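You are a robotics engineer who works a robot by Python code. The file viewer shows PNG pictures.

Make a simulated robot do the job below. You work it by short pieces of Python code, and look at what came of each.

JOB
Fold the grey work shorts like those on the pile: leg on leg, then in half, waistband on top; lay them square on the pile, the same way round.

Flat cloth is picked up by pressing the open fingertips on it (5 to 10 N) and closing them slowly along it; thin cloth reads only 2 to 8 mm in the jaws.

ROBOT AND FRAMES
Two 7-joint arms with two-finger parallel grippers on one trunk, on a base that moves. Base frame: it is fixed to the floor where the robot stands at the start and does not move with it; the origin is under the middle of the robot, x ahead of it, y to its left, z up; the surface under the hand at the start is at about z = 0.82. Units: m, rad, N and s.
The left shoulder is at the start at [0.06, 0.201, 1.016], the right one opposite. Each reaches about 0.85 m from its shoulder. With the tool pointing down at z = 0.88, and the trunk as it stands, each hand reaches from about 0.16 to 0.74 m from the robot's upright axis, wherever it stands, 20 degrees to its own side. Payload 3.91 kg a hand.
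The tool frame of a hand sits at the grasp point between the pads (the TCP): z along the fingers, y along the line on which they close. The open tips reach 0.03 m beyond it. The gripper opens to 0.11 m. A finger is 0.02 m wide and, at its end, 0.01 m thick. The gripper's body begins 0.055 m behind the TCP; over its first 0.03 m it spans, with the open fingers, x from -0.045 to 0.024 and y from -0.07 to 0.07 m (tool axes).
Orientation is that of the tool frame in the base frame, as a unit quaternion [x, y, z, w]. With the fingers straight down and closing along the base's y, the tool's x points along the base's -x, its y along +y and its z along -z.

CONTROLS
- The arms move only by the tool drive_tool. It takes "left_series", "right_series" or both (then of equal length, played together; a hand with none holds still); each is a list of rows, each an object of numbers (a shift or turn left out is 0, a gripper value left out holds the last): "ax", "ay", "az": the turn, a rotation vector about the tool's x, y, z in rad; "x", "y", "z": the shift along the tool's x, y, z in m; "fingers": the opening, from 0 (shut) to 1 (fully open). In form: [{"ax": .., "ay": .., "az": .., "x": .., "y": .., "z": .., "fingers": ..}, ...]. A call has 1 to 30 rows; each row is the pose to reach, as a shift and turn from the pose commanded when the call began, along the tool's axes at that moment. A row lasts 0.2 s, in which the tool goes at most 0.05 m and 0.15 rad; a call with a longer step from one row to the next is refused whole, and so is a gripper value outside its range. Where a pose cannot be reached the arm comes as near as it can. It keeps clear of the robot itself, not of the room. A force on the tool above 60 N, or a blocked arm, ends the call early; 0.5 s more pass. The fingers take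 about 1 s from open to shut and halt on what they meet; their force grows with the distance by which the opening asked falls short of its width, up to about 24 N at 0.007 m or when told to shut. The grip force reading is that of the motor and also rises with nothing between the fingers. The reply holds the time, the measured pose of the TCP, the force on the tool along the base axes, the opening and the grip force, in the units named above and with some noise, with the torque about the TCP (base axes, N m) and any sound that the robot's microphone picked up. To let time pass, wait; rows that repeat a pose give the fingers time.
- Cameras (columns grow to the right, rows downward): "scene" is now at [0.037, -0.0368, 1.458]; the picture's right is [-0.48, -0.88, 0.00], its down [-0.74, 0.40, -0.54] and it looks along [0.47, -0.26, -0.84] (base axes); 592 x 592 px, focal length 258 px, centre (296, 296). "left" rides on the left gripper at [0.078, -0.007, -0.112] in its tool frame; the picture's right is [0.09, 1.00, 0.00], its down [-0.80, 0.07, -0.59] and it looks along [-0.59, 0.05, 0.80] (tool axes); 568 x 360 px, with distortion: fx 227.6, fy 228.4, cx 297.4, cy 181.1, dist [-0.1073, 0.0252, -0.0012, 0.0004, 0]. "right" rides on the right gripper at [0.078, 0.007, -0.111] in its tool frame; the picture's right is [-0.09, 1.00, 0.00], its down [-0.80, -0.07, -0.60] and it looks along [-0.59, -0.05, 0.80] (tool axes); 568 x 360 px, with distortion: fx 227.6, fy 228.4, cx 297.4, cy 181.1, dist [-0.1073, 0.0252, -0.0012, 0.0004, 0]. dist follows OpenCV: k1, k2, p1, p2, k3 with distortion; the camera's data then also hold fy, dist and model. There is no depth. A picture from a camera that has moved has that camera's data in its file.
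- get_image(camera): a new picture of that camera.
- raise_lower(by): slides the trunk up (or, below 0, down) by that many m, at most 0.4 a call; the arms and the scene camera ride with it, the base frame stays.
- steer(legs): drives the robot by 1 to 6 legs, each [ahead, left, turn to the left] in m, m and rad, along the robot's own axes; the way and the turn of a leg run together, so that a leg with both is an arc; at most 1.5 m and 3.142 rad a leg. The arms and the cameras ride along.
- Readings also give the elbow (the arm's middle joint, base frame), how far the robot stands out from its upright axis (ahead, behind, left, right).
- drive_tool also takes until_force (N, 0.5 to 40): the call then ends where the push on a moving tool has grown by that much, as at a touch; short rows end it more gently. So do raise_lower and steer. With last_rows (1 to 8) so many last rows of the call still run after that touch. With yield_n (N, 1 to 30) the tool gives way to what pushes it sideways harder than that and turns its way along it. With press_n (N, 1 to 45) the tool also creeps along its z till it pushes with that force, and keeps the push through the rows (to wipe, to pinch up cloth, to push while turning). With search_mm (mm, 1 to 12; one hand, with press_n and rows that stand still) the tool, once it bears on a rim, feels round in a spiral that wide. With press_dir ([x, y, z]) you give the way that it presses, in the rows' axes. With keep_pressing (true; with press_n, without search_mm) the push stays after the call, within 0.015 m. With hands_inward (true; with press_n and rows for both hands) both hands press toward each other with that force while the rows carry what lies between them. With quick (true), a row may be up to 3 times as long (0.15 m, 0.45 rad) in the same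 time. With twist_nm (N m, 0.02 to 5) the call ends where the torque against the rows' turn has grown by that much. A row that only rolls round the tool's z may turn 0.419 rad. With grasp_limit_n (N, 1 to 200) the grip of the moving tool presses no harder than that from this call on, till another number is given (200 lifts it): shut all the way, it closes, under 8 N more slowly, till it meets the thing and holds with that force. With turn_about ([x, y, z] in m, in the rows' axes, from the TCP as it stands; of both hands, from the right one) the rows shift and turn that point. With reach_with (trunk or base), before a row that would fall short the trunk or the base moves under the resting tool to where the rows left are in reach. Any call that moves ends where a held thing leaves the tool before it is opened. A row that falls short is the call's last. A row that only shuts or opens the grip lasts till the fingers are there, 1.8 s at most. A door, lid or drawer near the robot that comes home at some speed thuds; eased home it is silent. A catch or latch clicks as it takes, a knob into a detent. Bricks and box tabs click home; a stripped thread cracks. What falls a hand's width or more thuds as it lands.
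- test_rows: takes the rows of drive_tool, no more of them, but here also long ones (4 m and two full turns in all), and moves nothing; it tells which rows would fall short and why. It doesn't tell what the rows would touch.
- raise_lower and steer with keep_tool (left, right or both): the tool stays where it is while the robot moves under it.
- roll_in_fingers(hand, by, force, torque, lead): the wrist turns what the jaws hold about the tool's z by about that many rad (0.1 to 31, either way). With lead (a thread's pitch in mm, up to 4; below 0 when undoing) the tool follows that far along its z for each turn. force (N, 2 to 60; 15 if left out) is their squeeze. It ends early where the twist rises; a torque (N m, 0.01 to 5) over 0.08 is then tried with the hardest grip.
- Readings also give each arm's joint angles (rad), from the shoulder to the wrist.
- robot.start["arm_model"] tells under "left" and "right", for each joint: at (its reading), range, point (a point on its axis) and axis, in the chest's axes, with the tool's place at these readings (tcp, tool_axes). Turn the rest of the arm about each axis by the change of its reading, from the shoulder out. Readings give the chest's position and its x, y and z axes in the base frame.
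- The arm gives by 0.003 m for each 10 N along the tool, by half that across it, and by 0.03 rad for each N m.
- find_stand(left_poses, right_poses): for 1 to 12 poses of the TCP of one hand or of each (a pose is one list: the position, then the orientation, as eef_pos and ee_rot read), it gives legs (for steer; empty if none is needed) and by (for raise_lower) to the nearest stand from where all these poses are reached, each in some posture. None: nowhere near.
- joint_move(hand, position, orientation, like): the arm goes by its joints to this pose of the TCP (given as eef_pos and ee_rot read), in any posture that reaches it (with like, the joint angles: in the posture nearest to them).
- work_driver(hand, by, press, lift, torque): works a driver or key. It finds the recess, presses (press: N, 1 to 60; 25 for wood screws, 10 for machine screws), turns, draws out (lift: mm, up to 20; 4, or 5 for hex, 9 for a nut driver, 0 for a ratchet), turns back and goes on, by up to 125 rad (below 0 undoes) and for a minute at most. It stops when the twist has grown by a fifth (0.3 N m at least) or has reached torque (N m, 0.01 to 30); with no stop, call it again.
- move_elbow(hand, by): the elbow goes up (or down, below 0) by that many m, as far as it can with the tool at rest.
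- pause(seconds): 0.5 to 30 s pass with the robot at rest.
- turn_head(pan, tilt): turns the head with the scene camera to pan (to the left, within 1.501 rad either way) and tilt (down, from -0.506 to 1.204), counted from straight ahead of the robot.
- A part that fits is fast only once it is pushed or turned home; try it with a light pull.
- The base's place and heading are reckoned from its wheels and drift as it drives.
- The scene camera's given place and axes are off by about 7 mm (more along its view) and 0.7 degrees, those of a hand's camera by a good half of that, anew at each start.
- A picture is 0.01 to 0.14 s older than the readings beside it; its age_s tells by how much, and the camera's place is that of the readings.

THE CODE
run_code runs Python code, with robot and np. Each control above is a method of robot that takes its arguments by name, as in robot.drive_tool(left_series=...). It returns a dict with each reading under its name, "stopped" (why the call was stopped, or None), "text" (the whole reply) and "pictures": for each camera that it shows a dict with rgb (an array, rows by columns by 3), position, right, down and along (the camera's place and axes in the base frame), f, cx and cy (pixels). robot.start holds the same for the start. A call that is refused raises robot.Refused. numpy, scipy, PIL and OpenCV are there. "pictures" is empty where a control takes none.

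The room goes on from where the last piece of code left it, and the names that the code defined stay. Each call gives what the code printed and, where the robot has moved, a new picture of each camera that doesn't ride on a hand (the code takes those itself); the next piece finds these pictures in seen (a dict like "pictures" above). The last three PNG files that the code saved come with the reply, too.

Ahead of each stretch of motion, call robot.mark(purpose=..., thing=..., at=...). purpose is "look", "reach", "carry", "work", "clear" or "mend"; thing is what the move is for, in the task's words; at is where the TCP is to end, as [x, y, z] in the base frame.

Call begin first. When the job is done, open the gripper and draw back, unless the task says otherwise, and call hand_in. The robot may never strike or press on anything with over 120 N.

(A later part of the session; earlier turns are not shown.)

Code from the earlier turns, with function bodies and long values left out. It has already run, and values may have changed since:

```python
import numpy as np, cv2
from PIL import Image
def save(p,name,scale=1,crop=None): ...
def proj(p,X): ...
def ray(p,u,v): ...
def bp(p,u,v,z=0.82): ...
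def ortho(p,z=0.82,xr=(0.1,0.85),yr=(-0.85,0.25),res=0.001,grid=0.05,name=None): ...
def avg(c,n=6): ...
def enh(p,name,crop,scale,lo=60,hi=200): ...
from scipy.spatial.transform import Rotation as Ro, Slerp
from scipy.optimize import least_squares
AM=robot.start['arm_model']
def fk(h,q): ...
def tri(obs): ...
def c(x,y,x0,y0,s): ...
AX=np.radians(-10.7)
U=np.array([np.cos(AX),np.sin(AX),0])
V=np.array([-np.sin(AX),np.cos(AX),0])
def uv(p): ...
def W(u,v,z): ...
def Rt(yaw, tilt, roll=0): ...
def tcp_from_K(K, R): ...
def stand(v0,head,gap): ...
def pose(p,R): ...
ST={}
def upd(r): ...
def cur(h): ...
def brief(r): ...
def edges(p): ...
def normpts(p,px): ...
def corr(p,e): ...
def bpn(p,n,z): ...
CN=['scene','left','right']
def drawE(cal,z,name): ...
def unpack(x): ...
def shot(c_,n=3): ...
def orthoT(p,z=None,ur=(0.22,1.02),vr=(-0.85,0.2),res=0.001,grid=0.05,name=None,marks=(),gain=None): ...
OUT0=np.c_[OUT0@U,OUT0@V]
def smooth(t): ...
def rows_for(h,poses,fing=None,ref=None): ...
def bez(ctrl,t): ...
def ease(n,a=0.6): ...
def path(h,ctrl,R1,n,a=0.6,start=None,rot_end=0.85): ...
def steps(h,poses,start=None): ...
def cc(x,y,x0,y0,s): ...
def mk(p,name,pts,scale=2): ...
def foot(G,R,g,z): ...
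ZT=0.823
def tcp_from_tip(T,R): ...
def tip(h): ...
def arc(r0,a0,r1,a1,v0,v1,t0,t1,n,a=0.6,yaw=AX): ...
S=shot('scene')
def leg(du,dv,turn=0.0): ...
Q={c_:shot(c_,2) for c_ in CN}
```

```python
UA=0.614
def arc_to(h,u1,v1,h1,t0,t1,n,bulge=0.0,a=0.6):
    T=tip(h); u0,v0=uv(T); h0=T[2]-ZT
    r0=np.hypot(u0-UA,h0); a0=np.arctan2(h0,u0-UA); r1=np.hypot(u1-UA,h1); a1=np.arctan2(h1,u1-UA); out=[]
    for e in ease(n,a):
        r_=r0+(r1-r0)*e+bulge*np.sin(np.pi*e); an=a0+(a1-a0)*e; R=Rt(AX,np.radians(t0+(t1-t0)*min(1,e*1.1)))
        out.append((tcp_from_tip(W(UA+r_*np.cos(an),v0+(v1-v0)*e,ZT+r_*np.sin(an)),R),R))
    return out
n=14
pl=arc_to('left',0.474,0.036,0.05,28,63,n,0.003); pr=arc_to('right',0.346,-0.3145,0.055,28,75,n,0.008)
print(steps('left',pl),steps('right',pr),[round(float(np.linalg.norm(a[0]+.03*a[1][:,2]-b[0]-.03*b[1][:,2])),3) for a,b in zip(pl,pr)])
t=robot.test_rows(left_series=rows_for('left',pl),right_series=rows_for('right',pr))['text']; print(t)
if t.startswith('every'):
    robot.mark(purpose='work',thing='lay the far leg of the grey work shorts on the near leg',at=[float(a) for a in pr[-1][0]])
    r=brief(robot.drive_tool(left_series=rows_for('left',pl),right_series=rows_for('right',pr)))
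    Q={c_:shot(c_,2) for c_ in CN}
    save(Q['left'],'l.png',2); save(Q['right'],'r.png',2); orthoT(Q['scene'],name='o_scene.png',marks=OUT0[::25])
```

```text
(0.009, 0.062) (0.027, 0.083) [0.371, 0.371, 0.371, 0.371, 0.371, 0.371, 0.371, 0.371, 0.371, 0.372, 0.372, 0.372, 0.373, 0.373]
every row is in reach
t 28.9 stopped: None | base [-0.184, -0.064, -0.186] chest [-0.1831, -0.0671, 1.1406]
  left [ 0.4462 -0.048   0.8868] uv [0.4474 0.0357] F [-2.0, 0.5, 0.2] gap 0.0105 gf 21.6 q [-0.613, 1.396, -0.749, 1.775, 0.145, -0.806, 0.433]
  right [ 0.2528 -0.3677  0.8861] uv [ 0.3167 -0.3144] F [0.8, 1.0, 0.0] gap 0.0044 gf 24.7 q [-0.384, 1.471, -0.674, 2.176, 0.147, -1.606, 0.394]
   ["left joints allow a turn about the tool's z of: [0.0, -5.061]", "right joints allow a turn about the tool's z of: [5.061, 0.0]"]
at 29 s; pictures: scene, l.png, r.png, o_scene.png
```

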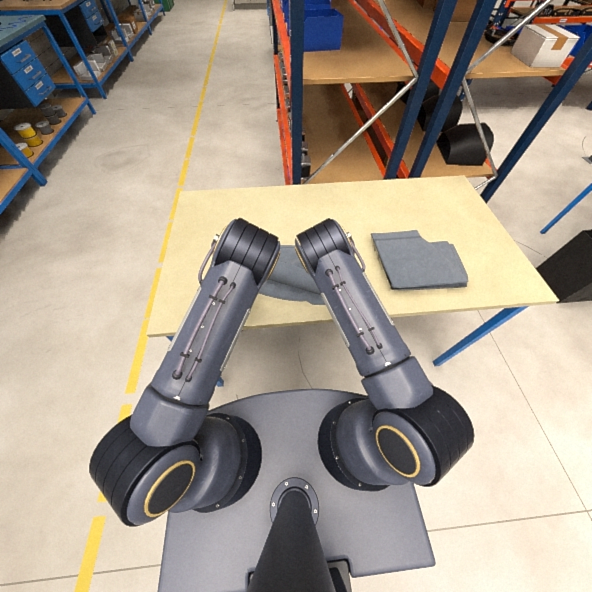

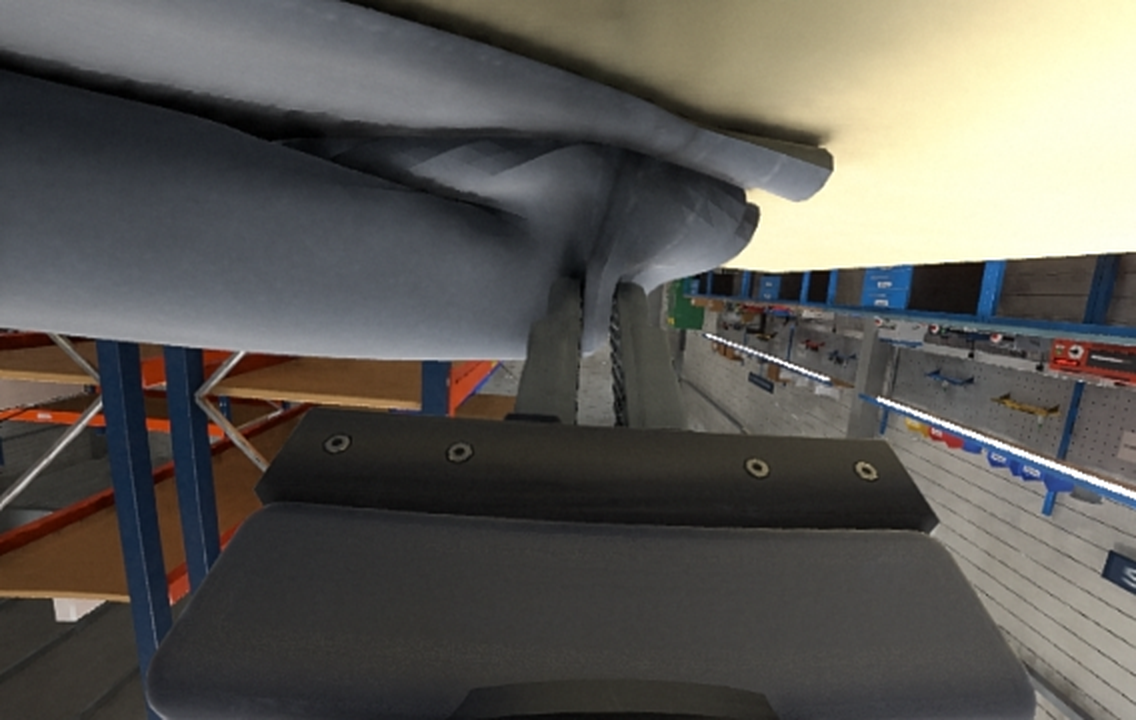

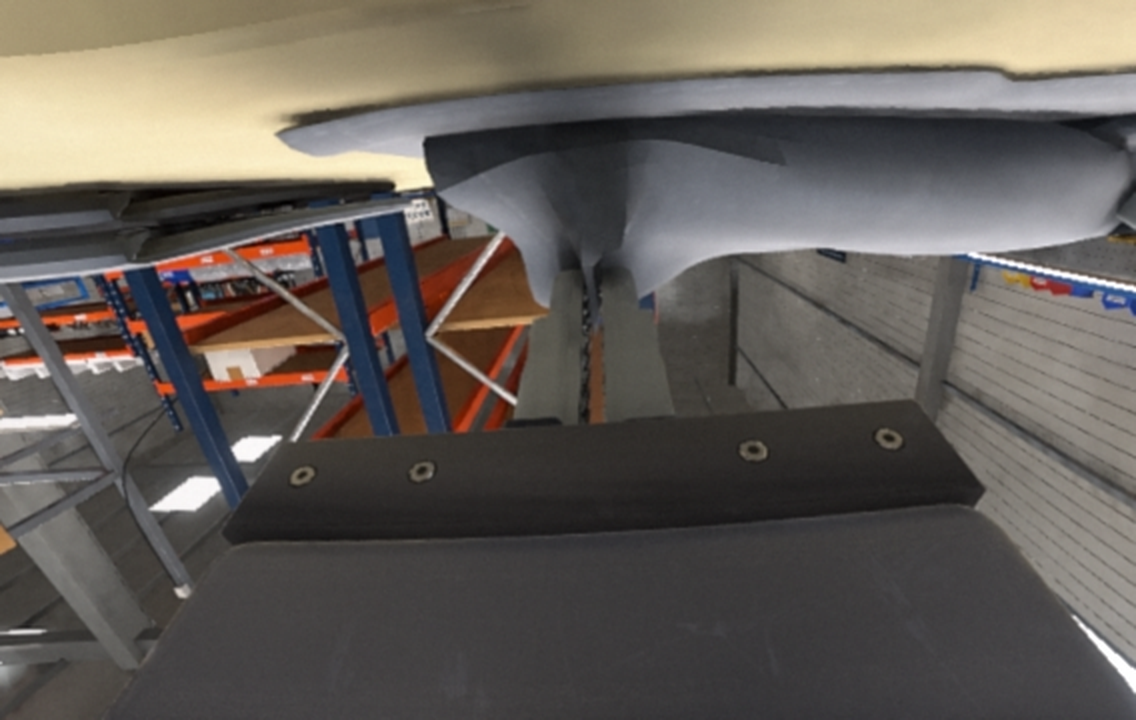

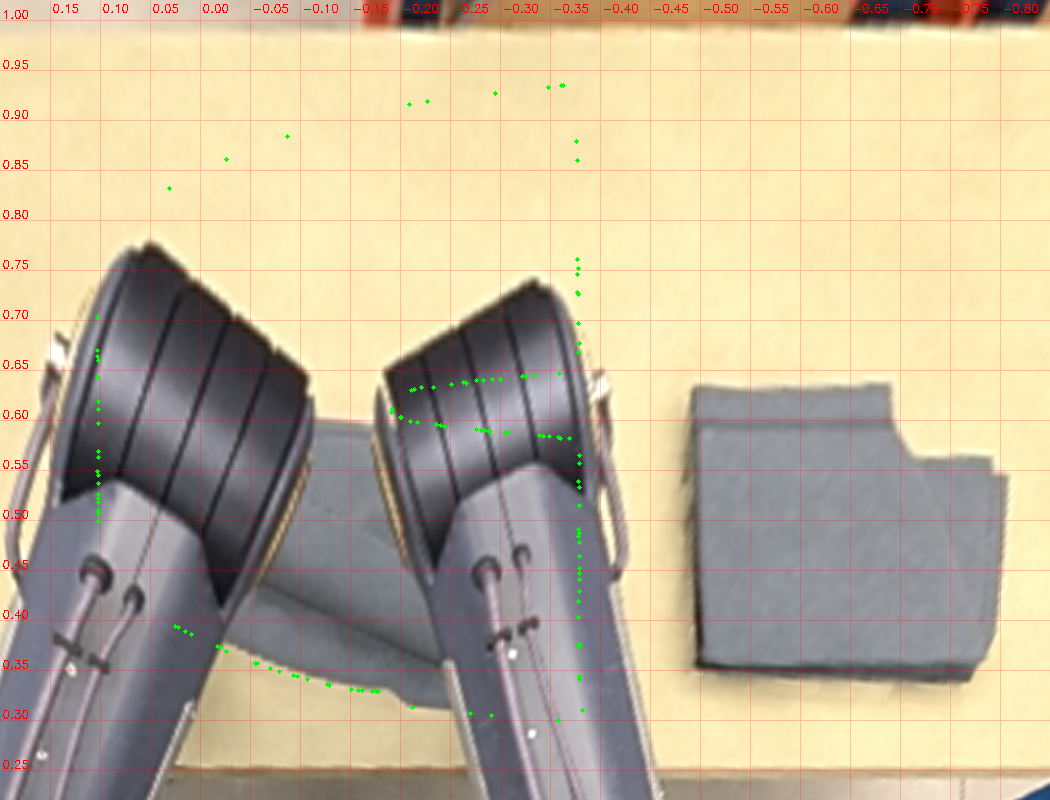

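```python
Q={c_:shot(c_,5) for c_ in CN}
def rot_save(p,name,crop,scale,lo=20,hi=200):
    a=(np.clip((p['rgb'].astype(float)-lo)/(hi-lo),0,1)**0.8*255).astype(np.uint8)
    im=Image.fromarray(a).crop(crop); im=im.resize((int(im.width*scale),int(im.height*scale)),Image.LANCZOS).rotate(180); im.save(name)
rot_save(Q['left'],'l.png',(0,0,450,220),3); rot_save(Q['right'],'r.png',(118,0,568,220),3)
enh(Q['scene'],'s.png',(235,220,355,330),9,40,200)
print(Q['left']['position'],uv(Q['left']['position']),Q['right']['position'],uv(Q['right']['position']),uv(Q['scene']['position']),ST['left_elbow'],ST['right_elbow'])
```

```text
[ 0.30816622 -0.02854072  0.86757669] [0.30810713 0.0291717 ] [ 0.13147891 -0.33841615  0.84346399] [ 0.19202544 -0.3081208 ] [-0.12956923 -0.10560605] [0.149, -0.0859, 1.262] [0.162, -0.228, 1.216]
at 29 s; pictures: l.png, r.png, s.png
```

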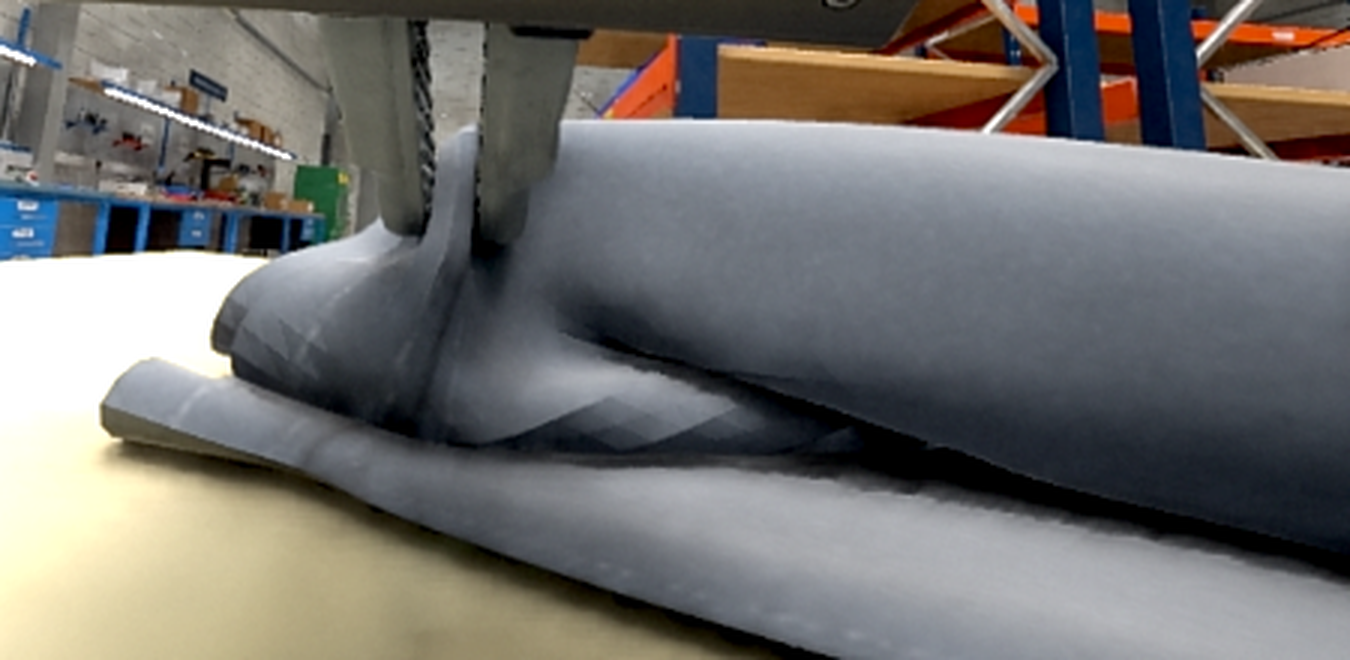

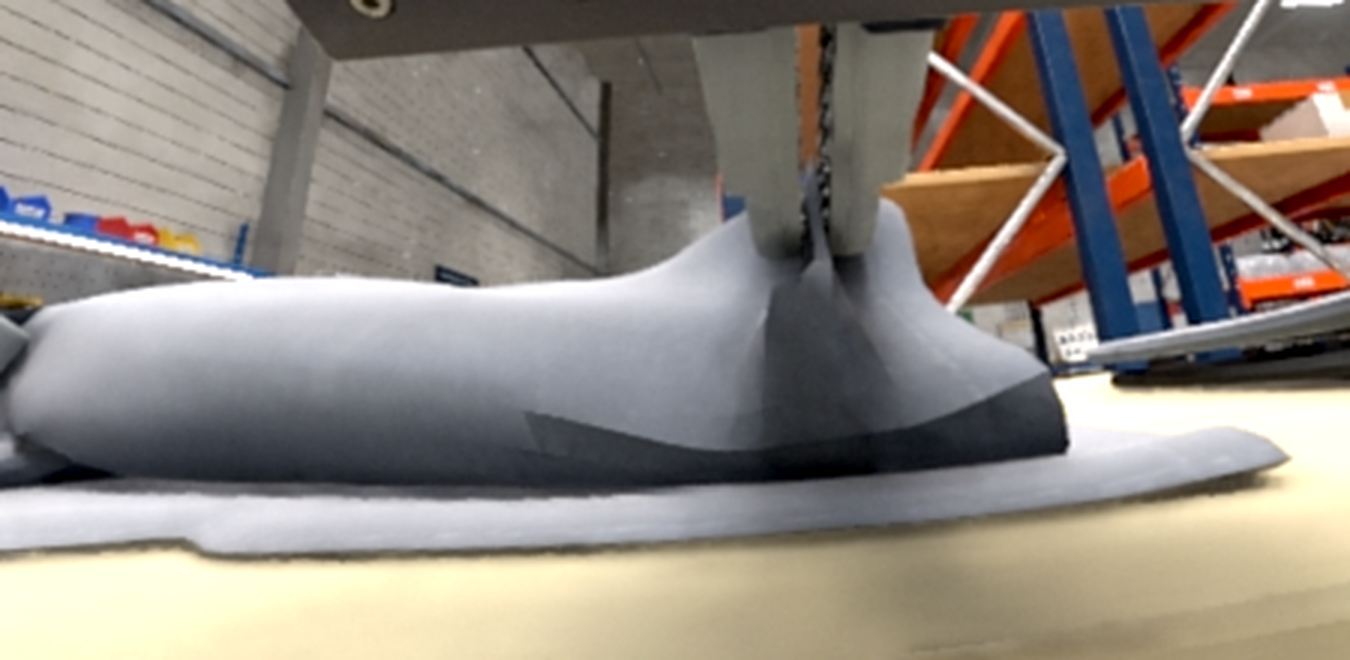

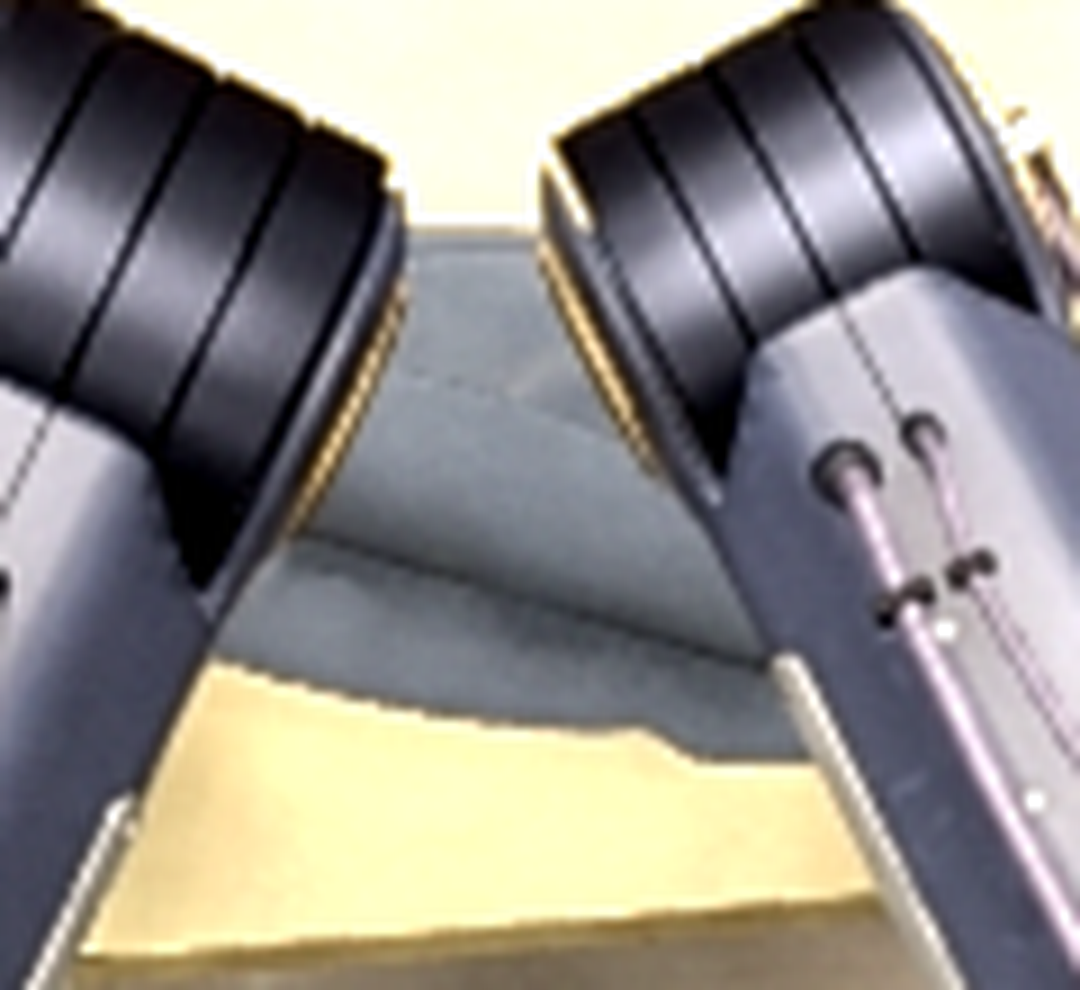

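```python
def chestT():
    return np.array(ST['chest position']),np.array(ST['chest axes']).T
def ik(h,p,R,q0,elbow=None,w=0.05,chest_=None):
    c0,Rc=chest_ if chest_ else chestT(); pl_=Rc.T@(p-c0); Rl=Rc.T@R; rg=np.array(AM[h]['range'])
    def f(q):
        t,Rq,pts=fk(h,q); r=[(t-pl_)*10,Ro.from_matrix(Rl.T@Rq).as_rotvec()*2,(q-q0)*0.003]
        if elbow is not None: r.append((pts[3]-Rc.T@(elbow-c0))*w)
        return np.concatenate(r)
    s=least_squares(f,np.clip(q0,rg[:,0]+1e-3,rg[:,1]-1e-3),bounds=(rg[:,0],rg[:,1]))
    t,Rq,pts=fk(h,s.x); return s.x,np.linalg.norm(t-pl_),pts@Rc.T+c0
for h,sg in [('left',1),('right',-1)]:
    p,R=cur(h); q=np.array(ST[h+'_joint angles']); e0=np.array(ST[h+'_elbow'])
    for d in [0,0.05,0.1,0.15,0.2,0.3]:
        q,err,pts=ik(h,p,R,q,e0+sg*d*V,w=0.5); print(h,d,q.round(2),round(err,4),uv(pts[3]).round(3),pts[3][2].round(3))
orthoT(Q['scene'],ur=(0.28,0.68),vr=(-0.3,0.05),res=0.0004,grid=0.02,name='o_scene.png',marks=OUT0[::5],gain=(40,220))
```

```text
left 0 [-0.61  1.4  -0.75  1.77  0.15 -0.8   0.43] 0.0 [ 0.164 -0.057] 1.26
left 0.05 [-0.5   1.31 -0.6   1.77  0.18 -0.83  0.23] 0.0 [ 0.178 -0.015] 1.275
left 0.1 [-0.36  1.24 -0.41  1.77  0.2  -0.86  0.  ] 0.0 [0.19  0.037] 1.283
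left 0.15 [-0.19  1.19 -0.2   1.77  0.21 -0.9  -0.23] 0.0 [0.199 0.092] 1.28
left 0.2 [-0.02  1.17  0.01  1.77  0.22 -0.93 -0.44] 0.0 [0.202 0.144] 1.266
left 0.3 [ 0.25  1.21  0.34  1.77  0.2  -0.99 -0.77] 0.0001 [0.197 0.219] 1.224
right 0 [-0.38  1.47 -0.68  2.17  0.14 -1.6   0.4 ] 0.0 [ 0.204 -0.194] 1.215
right 0.05 [-0.26  1.39 -0.57  2.17  0.07 -1.62  0.24] 0.0 [ 0.212 -0.24 ] 1.228
right 0.1 [-0.12  1.31 -0.44  2.17 -0.02 -1.62  0.07] 0.0 [ 0.216 -0.292] 1.235
right 0.15 [ 0.04  1.25 -0.29  2.17 -0.1  -1.61 -0.1 ] 0.0 [ 0.213 -0.347] 1.235
right 0.2 [ 0.19  1.22 -0.14  2.17 -0.18 -1.59 -0.27] 0.0 [ 0.203 -0.397] 1.228
right 0.3 [ 0.47  1.22  0.11  2.17 -0.29 -1.52 -0.54] 0.0 [ 0.175 -0.474] 1.202
at 29 s; pictures: o_scene.png
```

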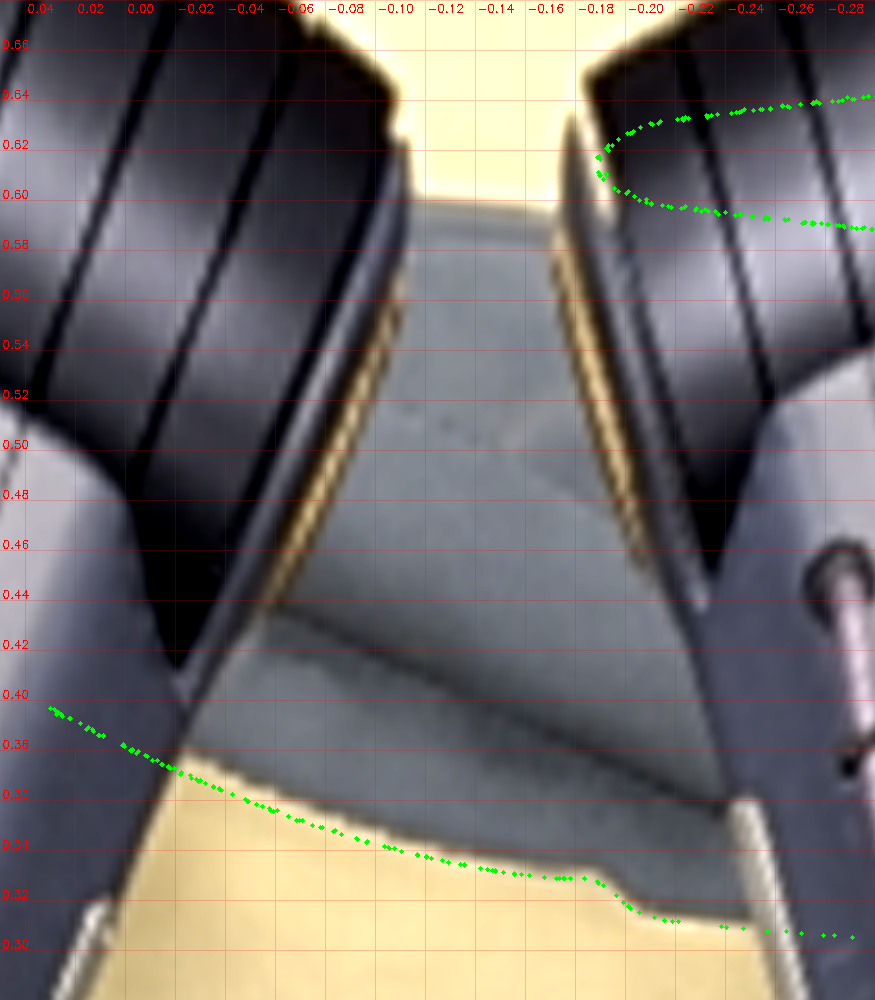

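```python
robot.mark(purpose='look',thing='the fold of the grey work shorts',at=[float(a) for a in cur('right')[0]])
r=brief(robot.move_elbow(hand='left',by=0.022)); print(ST['left_elbow'],uv(ST['left_elbow']))
r=brief(robot.move_elbow(hand='right',by=0.02)); print(ST['right_elbow'],uv(ST['right_elbow']))
S=shot('scene',4)
orthoT(S,ur=(0.24,0.72),vr=(-0.48,0.2),res=0.0006,grid=0.05,name='o_scene.png',marks=OUT0[::10],gain=(40,220))
```

```text
t 29.9 stopped: None | base [-0.184, -0.0639, -0.186] chest [-0.183, -0.0667, 1.141]
  left [ 0.4461 -0.0476  0.8867] uv [0.4472 0.0361] F [-1.9, 0.6, 0.2] gap 0.0105 gf 22.4 q [-0.475, 1.293, -0.565, 1.775, 0.182, -0.836, 0.187]
  right [ 0.2529 -0.3674  0.8866] uv [ 0.3167 -0.3141] F [0.9, 1.0, 0.0] gap 0.0044 gf 24.0 q [-0.384, 1.47, -0.674, 2.178, 0.145, -1.604, 0.394]
[0.175, -0.039, 1.279] [ 0.17919824 -0.00583024]
t 30.9 stopped: None | base [-0.184, -0.064, -0.186] chest [-0.1831, -0.0672, 1.1407]
  left [ 0.4462 -0.0479  0.8867] uv [0.4473 0.0358] F [-2.1, 0.4, 0.2] gap 0.0105 gf 22.7 q [-0.476, 1.295, -0.567, 1.775, 0.18, -0.834, 0.188]
  right [ 0.2527 -0.3679  0.8855] uv [ 0.3166 -0.3146] F [0.7, 1.2, -0.1] gap 0.0044 gf 24.4 q [-0.215, 1.36, -0.522, 2.176, 0.044, -1.627, 0.178]
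[0.161, -0.293, 1.232] [ 0.21260098 -0.25801322]
at 31 s; pictures: scene, o_scene.png
```

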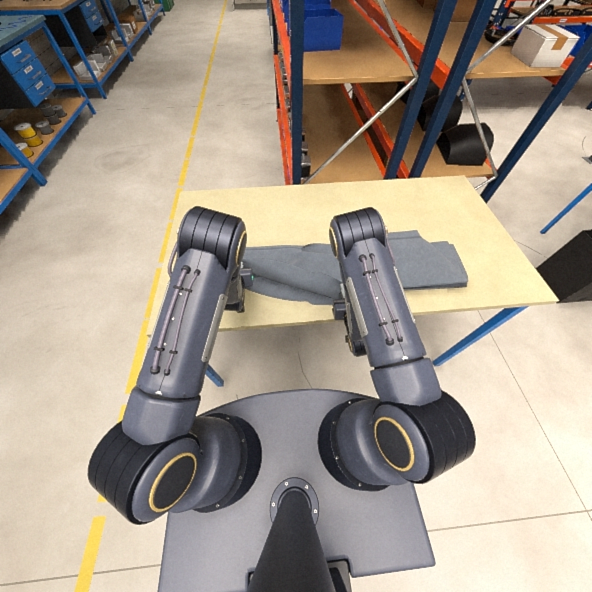

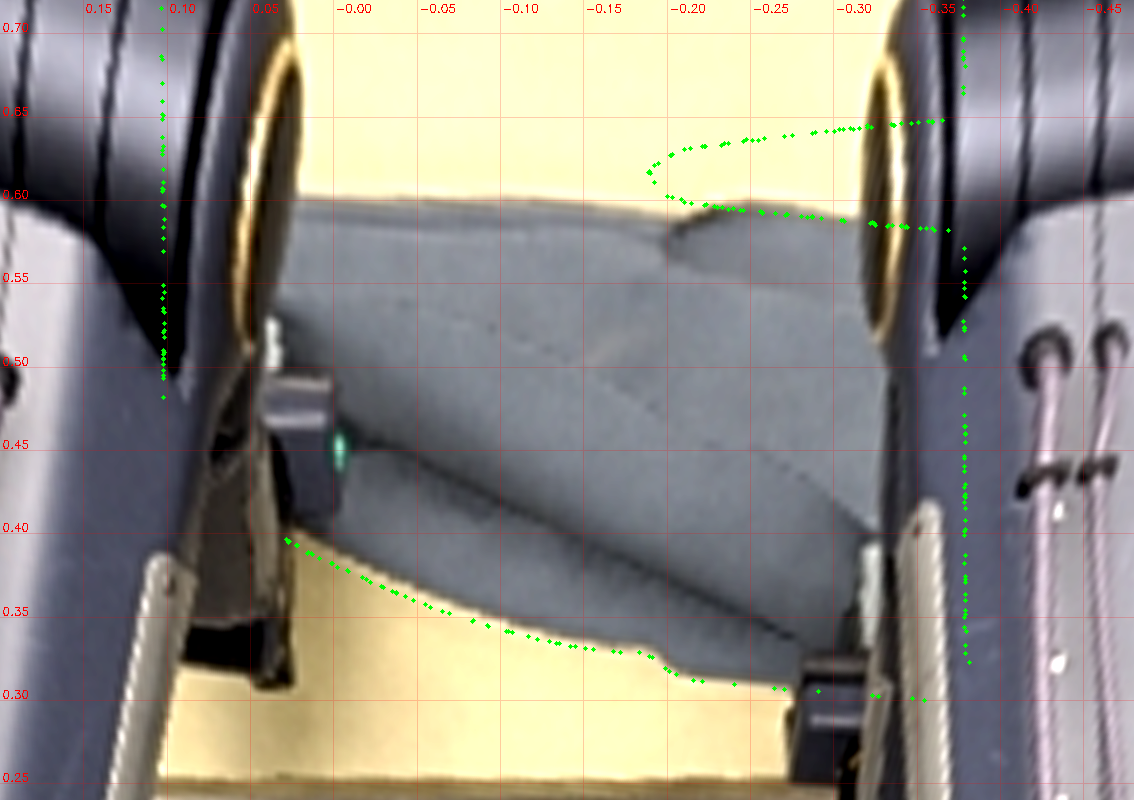

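```python
def line(T0,T1,t0,t1,n,a=0.6,yaw=AX):
    out=[]
    for e in ease(n,a):
        R=Rt(yaw,np.radians(t0+(t1-t0)*e)); out.append((tcp_from_tip(T0+(T1-T0)*e,R),R))
    return out
def TW(u,v,h): return W(u,v,ZT+h)
aL,aR=TW(0.628,0.036,0.148),TW(0.628,-0.3135,0.264)
eL,eR=TW(0.522,0.035,0.042),TW(0.392,-0.3125,0.038)
pl=line(tip('left'),aL,63,66,12,0.9)+line(aL,eL,66,60,16,0.9); pr=line(tip('right'),aR,75,75,12,0.9)+line(aR,eR,75,75,16,0.9)
print(steps('left',pl),steps('right',pr),[round(float(np.linalg.norm(a[0]+.03*a[1][:,2]-b[0]-.03*b[1][:,2])),3) for a,b in zip(pl,pr)])
for h,p_ in (('left',pl),('right',pr)):
    cam=p_[-1][0]+p_[-1][1]@[0.078,0,-0.112]; print(h,'camera',uv(cam),cam[2]-ZT)
t=robot.test_rows(left_series=rows_for('left',pl),right_series=rows_for('right',pr))['text']; print(t)
```

```text
(0.022, 0.009) (0.042, 0.004) [0.372, 0.37, 0.367, 0.364, 0.362, 0.361, 0.361, 0.362, 0.364, 0.366, 0.367, 0.368, 0.368, 0.366, 0.365, 0.363, 0.361, 0.36, 0.359, 0.359, 0.36, 0.361, 0.363, 0.365, 0.367, 0.369, 0.37, 0.371]
left camera [0.36002439 0.035     ] 0.045450018504813894
right camera [ 0.23465065 -0.3125    ] -0.0005899100459894058
every row is in reach
at 31 s; pictures: scene
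```

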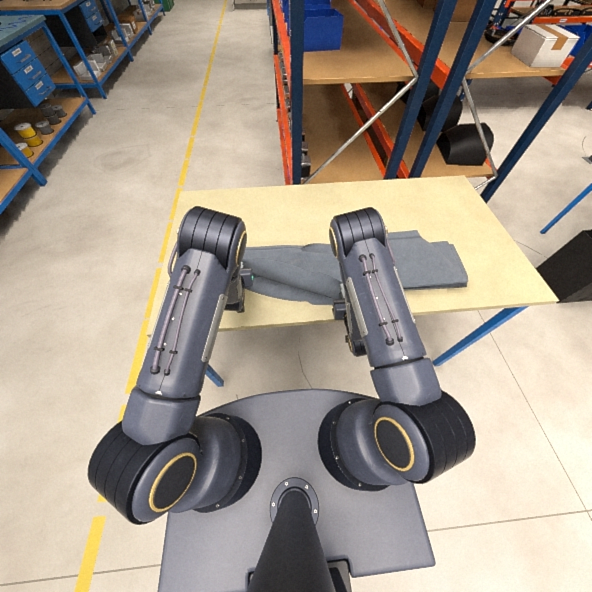

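```python
eL,eR=TW(0.522,0.035,0.040),TW(0.396,-0.3125,0.038)
pl=line(tip('left'),aL,63,66,12,0.9)+line(aL,eL,66,61,16,0.9); pr=line(tip('right'),aR,75,73,12,0.9)+line(aR,eR,73,62,16,0.9)
for h,p_ in (('left',pl),('right',pr)):
    cams=np.array([a+R@[0.078,0,-0.112] for a,R in p_]); print(h,np.c_[cams@U,cams[:,2]-ZT].round(3)[[0,1,2,3,-3,-2,-1]].tolist())
t=robot.test_rows(left_series=rows_for('left',pl),right_series=rows_for('right',pr))['text']; print(t)
if t.startswith('every'):
    robot.mark(purpose='mend',thing='lay the far leg of the grey work shorts evenly on the near leg',at=[float(a) for a in pr[-1][0]])
    r=brief(robot.drive_tool(left_series=rows_for('left',pl),right_series=rows_for('right',pr)))
    Q={c_:shot(c_,3) for c_ in CN}
    rot_save(Q['left'],'l.png',(0,0,450,220),2.5); rot_save(Q['right'],'r.png',(118,0,568,220),2.5)
    orthoT(Q['scene'],ur=(0.24,0.72),vr=(-0.48,0.2),res=0.0006,grid=0.05,name='o_scene.png',marks=OUT0[::10],gain=(40,220))
```

```text
left [[0.316, 0.047], [0.325, 0.052], [0.338, 0.06], [0.353, 0.069], [0.365, 0.045], [0.362, 0.042], [0.36, 0.041]]
right [[0.196, 0.022], [0.212, 0.034], [0.235, 0.052], [0.263, 0.073], [0.246, 0.046], [0.238, 0.039], [0.234, 0.036]]
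every row is in reach
t 37.4 stopped: None | base [-0.184, -0.0639, -0.186] chest [-0.1828, -0.0672, 1.1404]
  left [ 0.4933 -0.0576  0.8779] uv [0.4954 0.035 ] F [-1.2, 1.0, 0.2] gap 0.0105 gf 22.3 q [-0.422, 1.33, -0.562, 1.576, 0.168, -0.668, 0.159]
  right [ 0.3058 -0.3754  0.8754] uv [ 0.3702 -0.3121] F [0.8, 1.0, -0.1] gap 0.0044 gf 24.1 q [-0.278, 1.218, -0.559, 2.04, -0.033, -1.122, 0.197]
   ["left joints allow a turn about the tool's z of: [4.712, -5.061]", "right joints allow a turn about the tool's z of: [5.236, -4.363]"]
at 38 s; pictures: scene, l.png, r.png, o_scene.png
```

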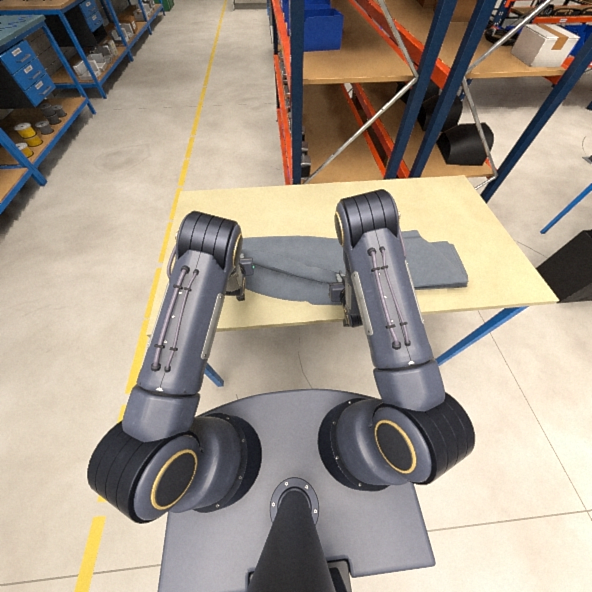

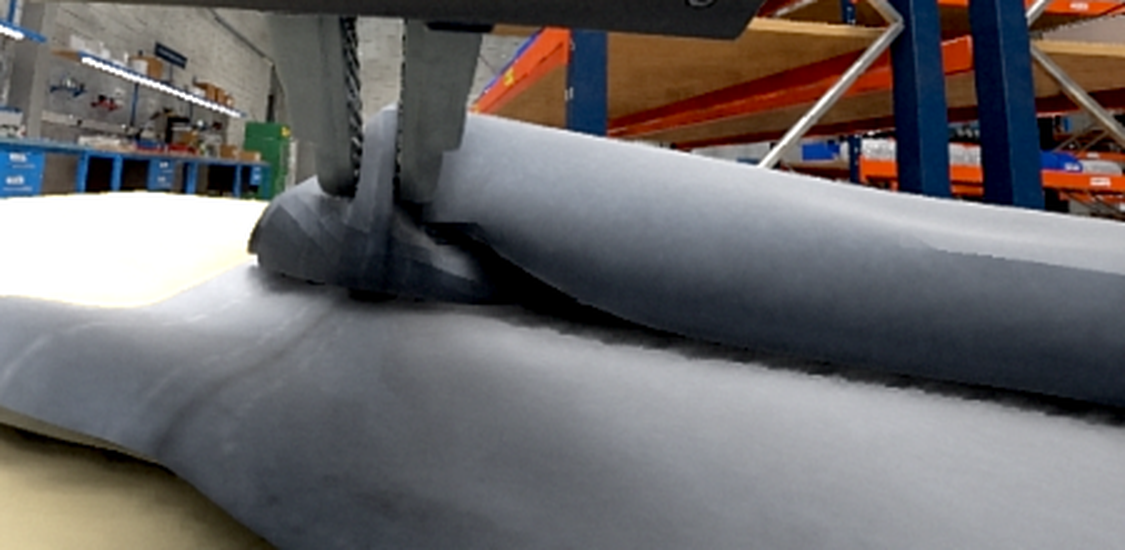

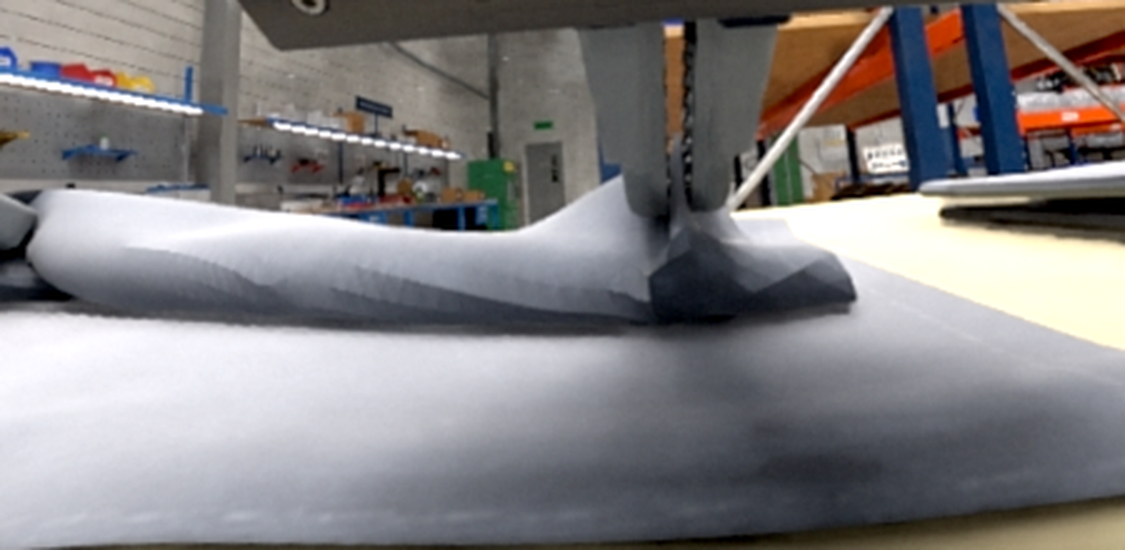

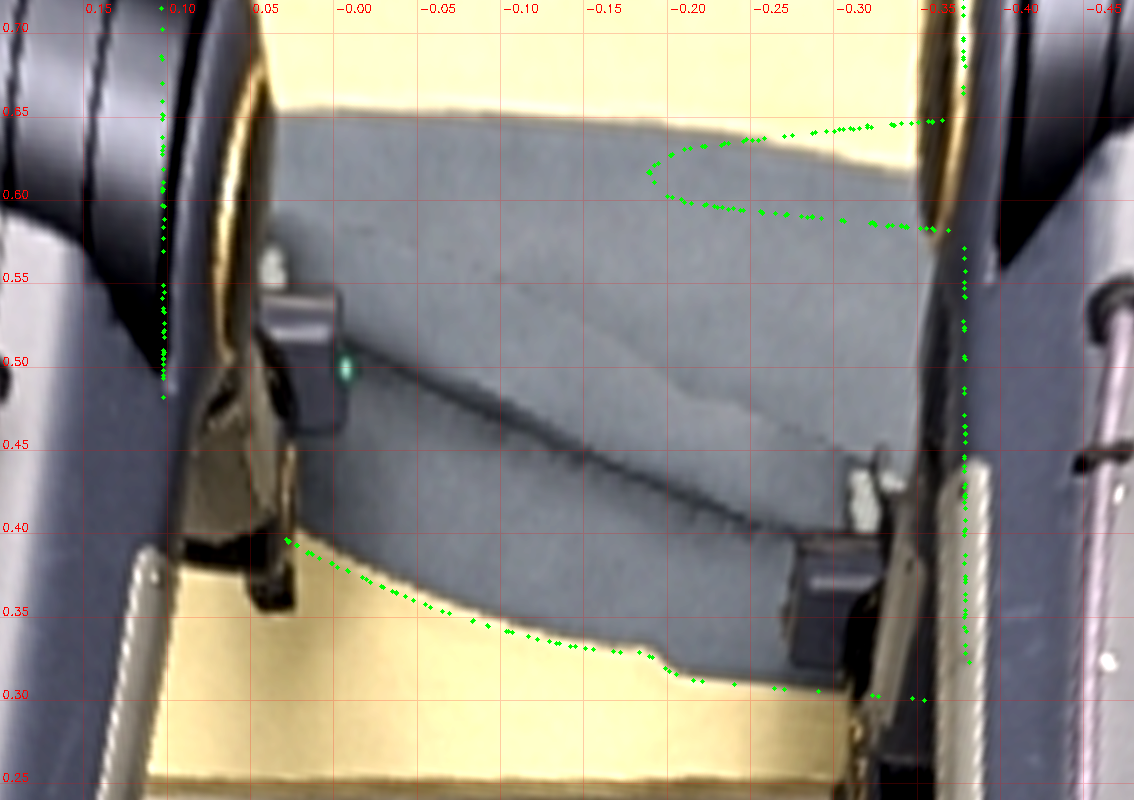

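```python
eL,eR=TW(0.500,0.035,0.040),TW(0.375,-0.3125,0.036)
pl=line(tip('left'),eL,61,62,5); pr=line(tip('right'),eR,62,66,5)
robot.mark(purpose='work',thing='lay the far leg of the grey work shorts evenly on the near leg',at=[float(a) for a in pr[-1][0]])
r=brief(robot.drive_tool(left_series=rows_for('left',pl),right_series=rows_for('right',pr)))
Q={c_:shot(c_,3) for c_ in CN}
rot_save(Q['left'],'l.png',(0,0,450,220),2.5); rot_save(Q['right'],'r.png',(118,0,568,220),2.5)
orthoT(Q['scene'],ur=(0.24,0.72),vr=(-0.48,0.2),res=0.0006,grid=0.05,name='o_scene.png',marks=OUT0[::10],gain=(40,220))
```

```text
t 39.2 stopped: None | base [-0.184, -0.0639, -0.186] chest [-0.1829, -0.0671, 1.1404]
  left [ 0.4721 -0.0534  0.8773] uv [0.4738 0.0352] F [-1.3, 0.9, 0.1] gap 0.0105 gf 21.8 q [-0.438, 1.318, -0.557, 1.66, 0.173, -0.74, 0.162]
  right [ 0.2831 -0.371   0.8716] uv [ 0.3471 -0.312 ] F [0.9, 0.7, -0.2] gap 0.0044 gf 23.8 q [-0.255, 1.281, -0.543, 2.098, 0.002, -1.312, 0.183]
   ["left joints allow a turn about the tool's z of: [4.538, -5.061]", "right joints allow a turn about the tool's z of: [5.061, -4.189]"]
at 39 s; pictures: scene, l.png, r.png, o_scene.png
```

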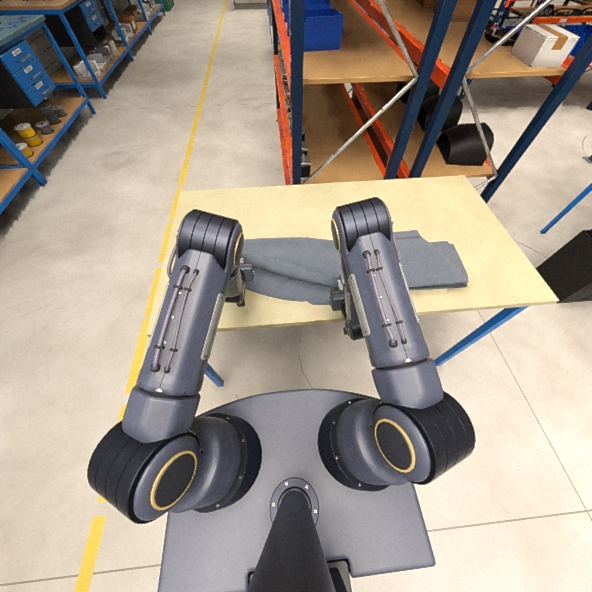

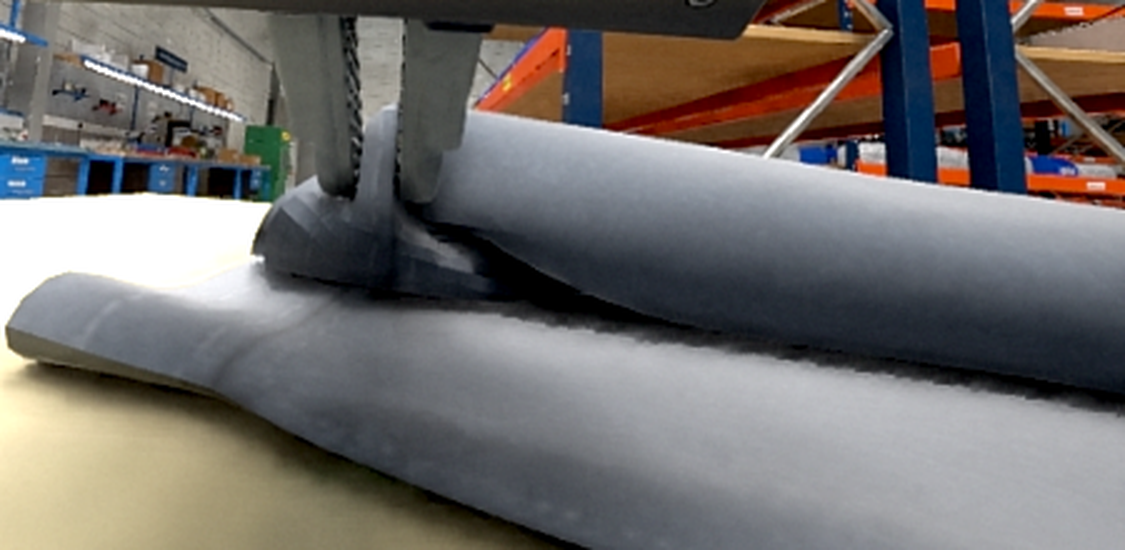

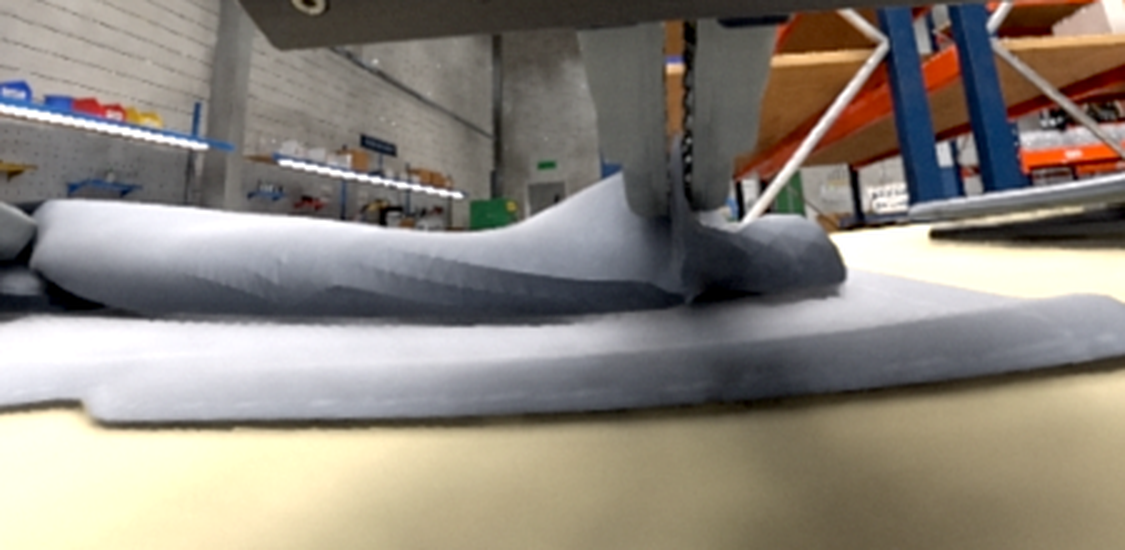

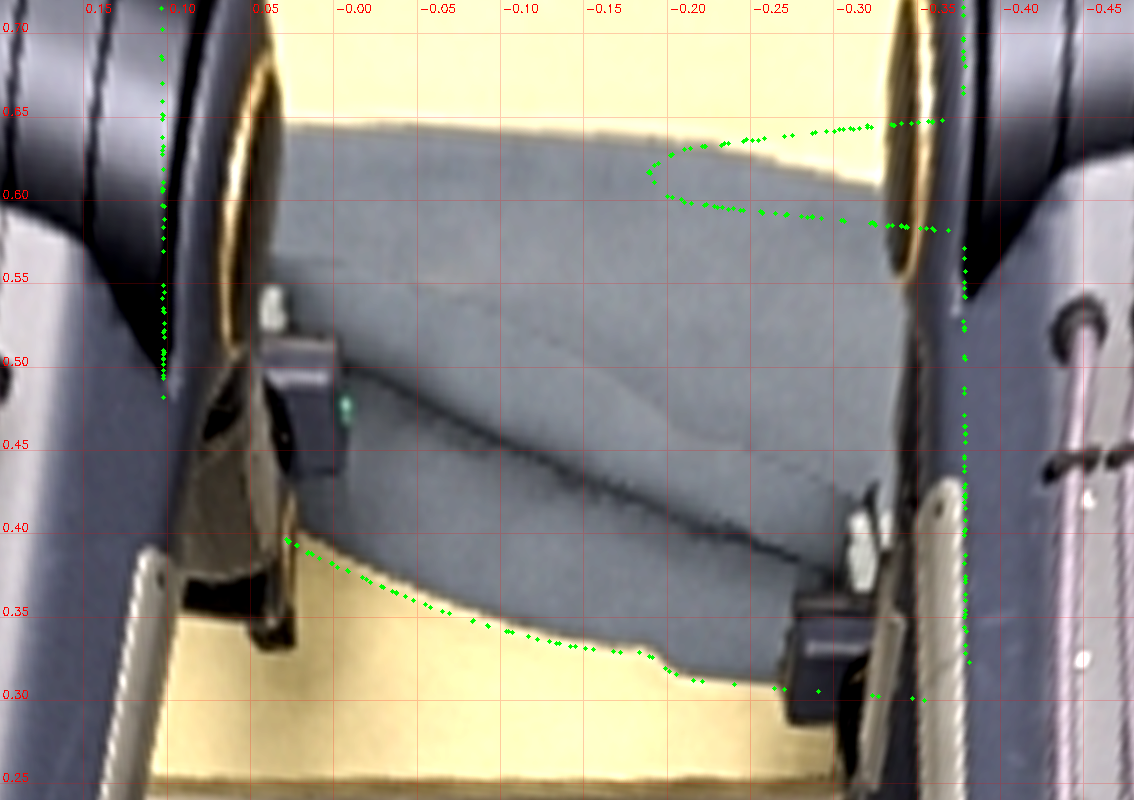

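```python
eL,eR=TW(0.479,0.037,0.038),TW(0.353,-0.3145,0.034)
pl=line(tip('left'),eL,62,62,5); pr=line(tip('right'),eR,66,74,5)
print([(uv(a+R@[0.078,0,-0.112])[0].round(3),((a+R@[0.078,0,-0.112])[2]-ZT).round(3)) for a,R in pr])
robot.mark(purpose='work',thing='lay the far leg of the grey work shorts evenly on the near leg',at=[float(a) for a in pr[-1][0]])
r=brief(robot.drive_tool(left_series=rows_for('left',pl),right_series=rows_for('right',pr)))
Q={c_:shot(c_,3) for c_ in CN}
rot_save(Q['left'],'l.png',(0,0,450,220),2.5); rot_save(Q['right'],'r.png',(118,0,568,220),2.5)
orthoT(Q['scene'],ur=(0.24,0.72),vr=(-0.48,0.2),res=0.0006,grid=0.05,name='o_scene.png',marks=OUT0[::10],gain=(40,220))
```

```text
[(np.float64(0.21), np.float64(0.019)), (np.float64(0.206), np.float64(0.014)), (np.float64(0.201), np.float64(0.007)), (np.float64(0.197), np.float64(0.002)), (np.float64(0.195), np.float64(-0.002))]
t 40.9 stopped: None | base [-0.184, -0.0639, -0.186] chest [-0.1829, -0.0672, 1.1404]
  left [ 0.4516 -0.0479  0.875 ] uv [0.4526 0.0368] F [-1.6, 0.7, 0.0] gap 0.0105 gf 21.9 q [-0.452, 1.316, -0.552, 1.737, 0.19, -0.815, 0.166]
  right [ 0.26   -0.3698  0.8649] uv [ 0.3241 -0.3151] F [1.2, 1.1, -0.1] gap 0.0044 gf 23.8 q [-0.194, 1.405, -0.517, 2.114, 0.044, -1.6, 0.18]
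   ["left joints allow a turn about the tool's z of: [4.538, -5.061]", "right joints allow a turn about the tool's z of: [4.887, -4.014]"]
at 41 s; pictures: scene, l.png, r.png, o_scene.png
```

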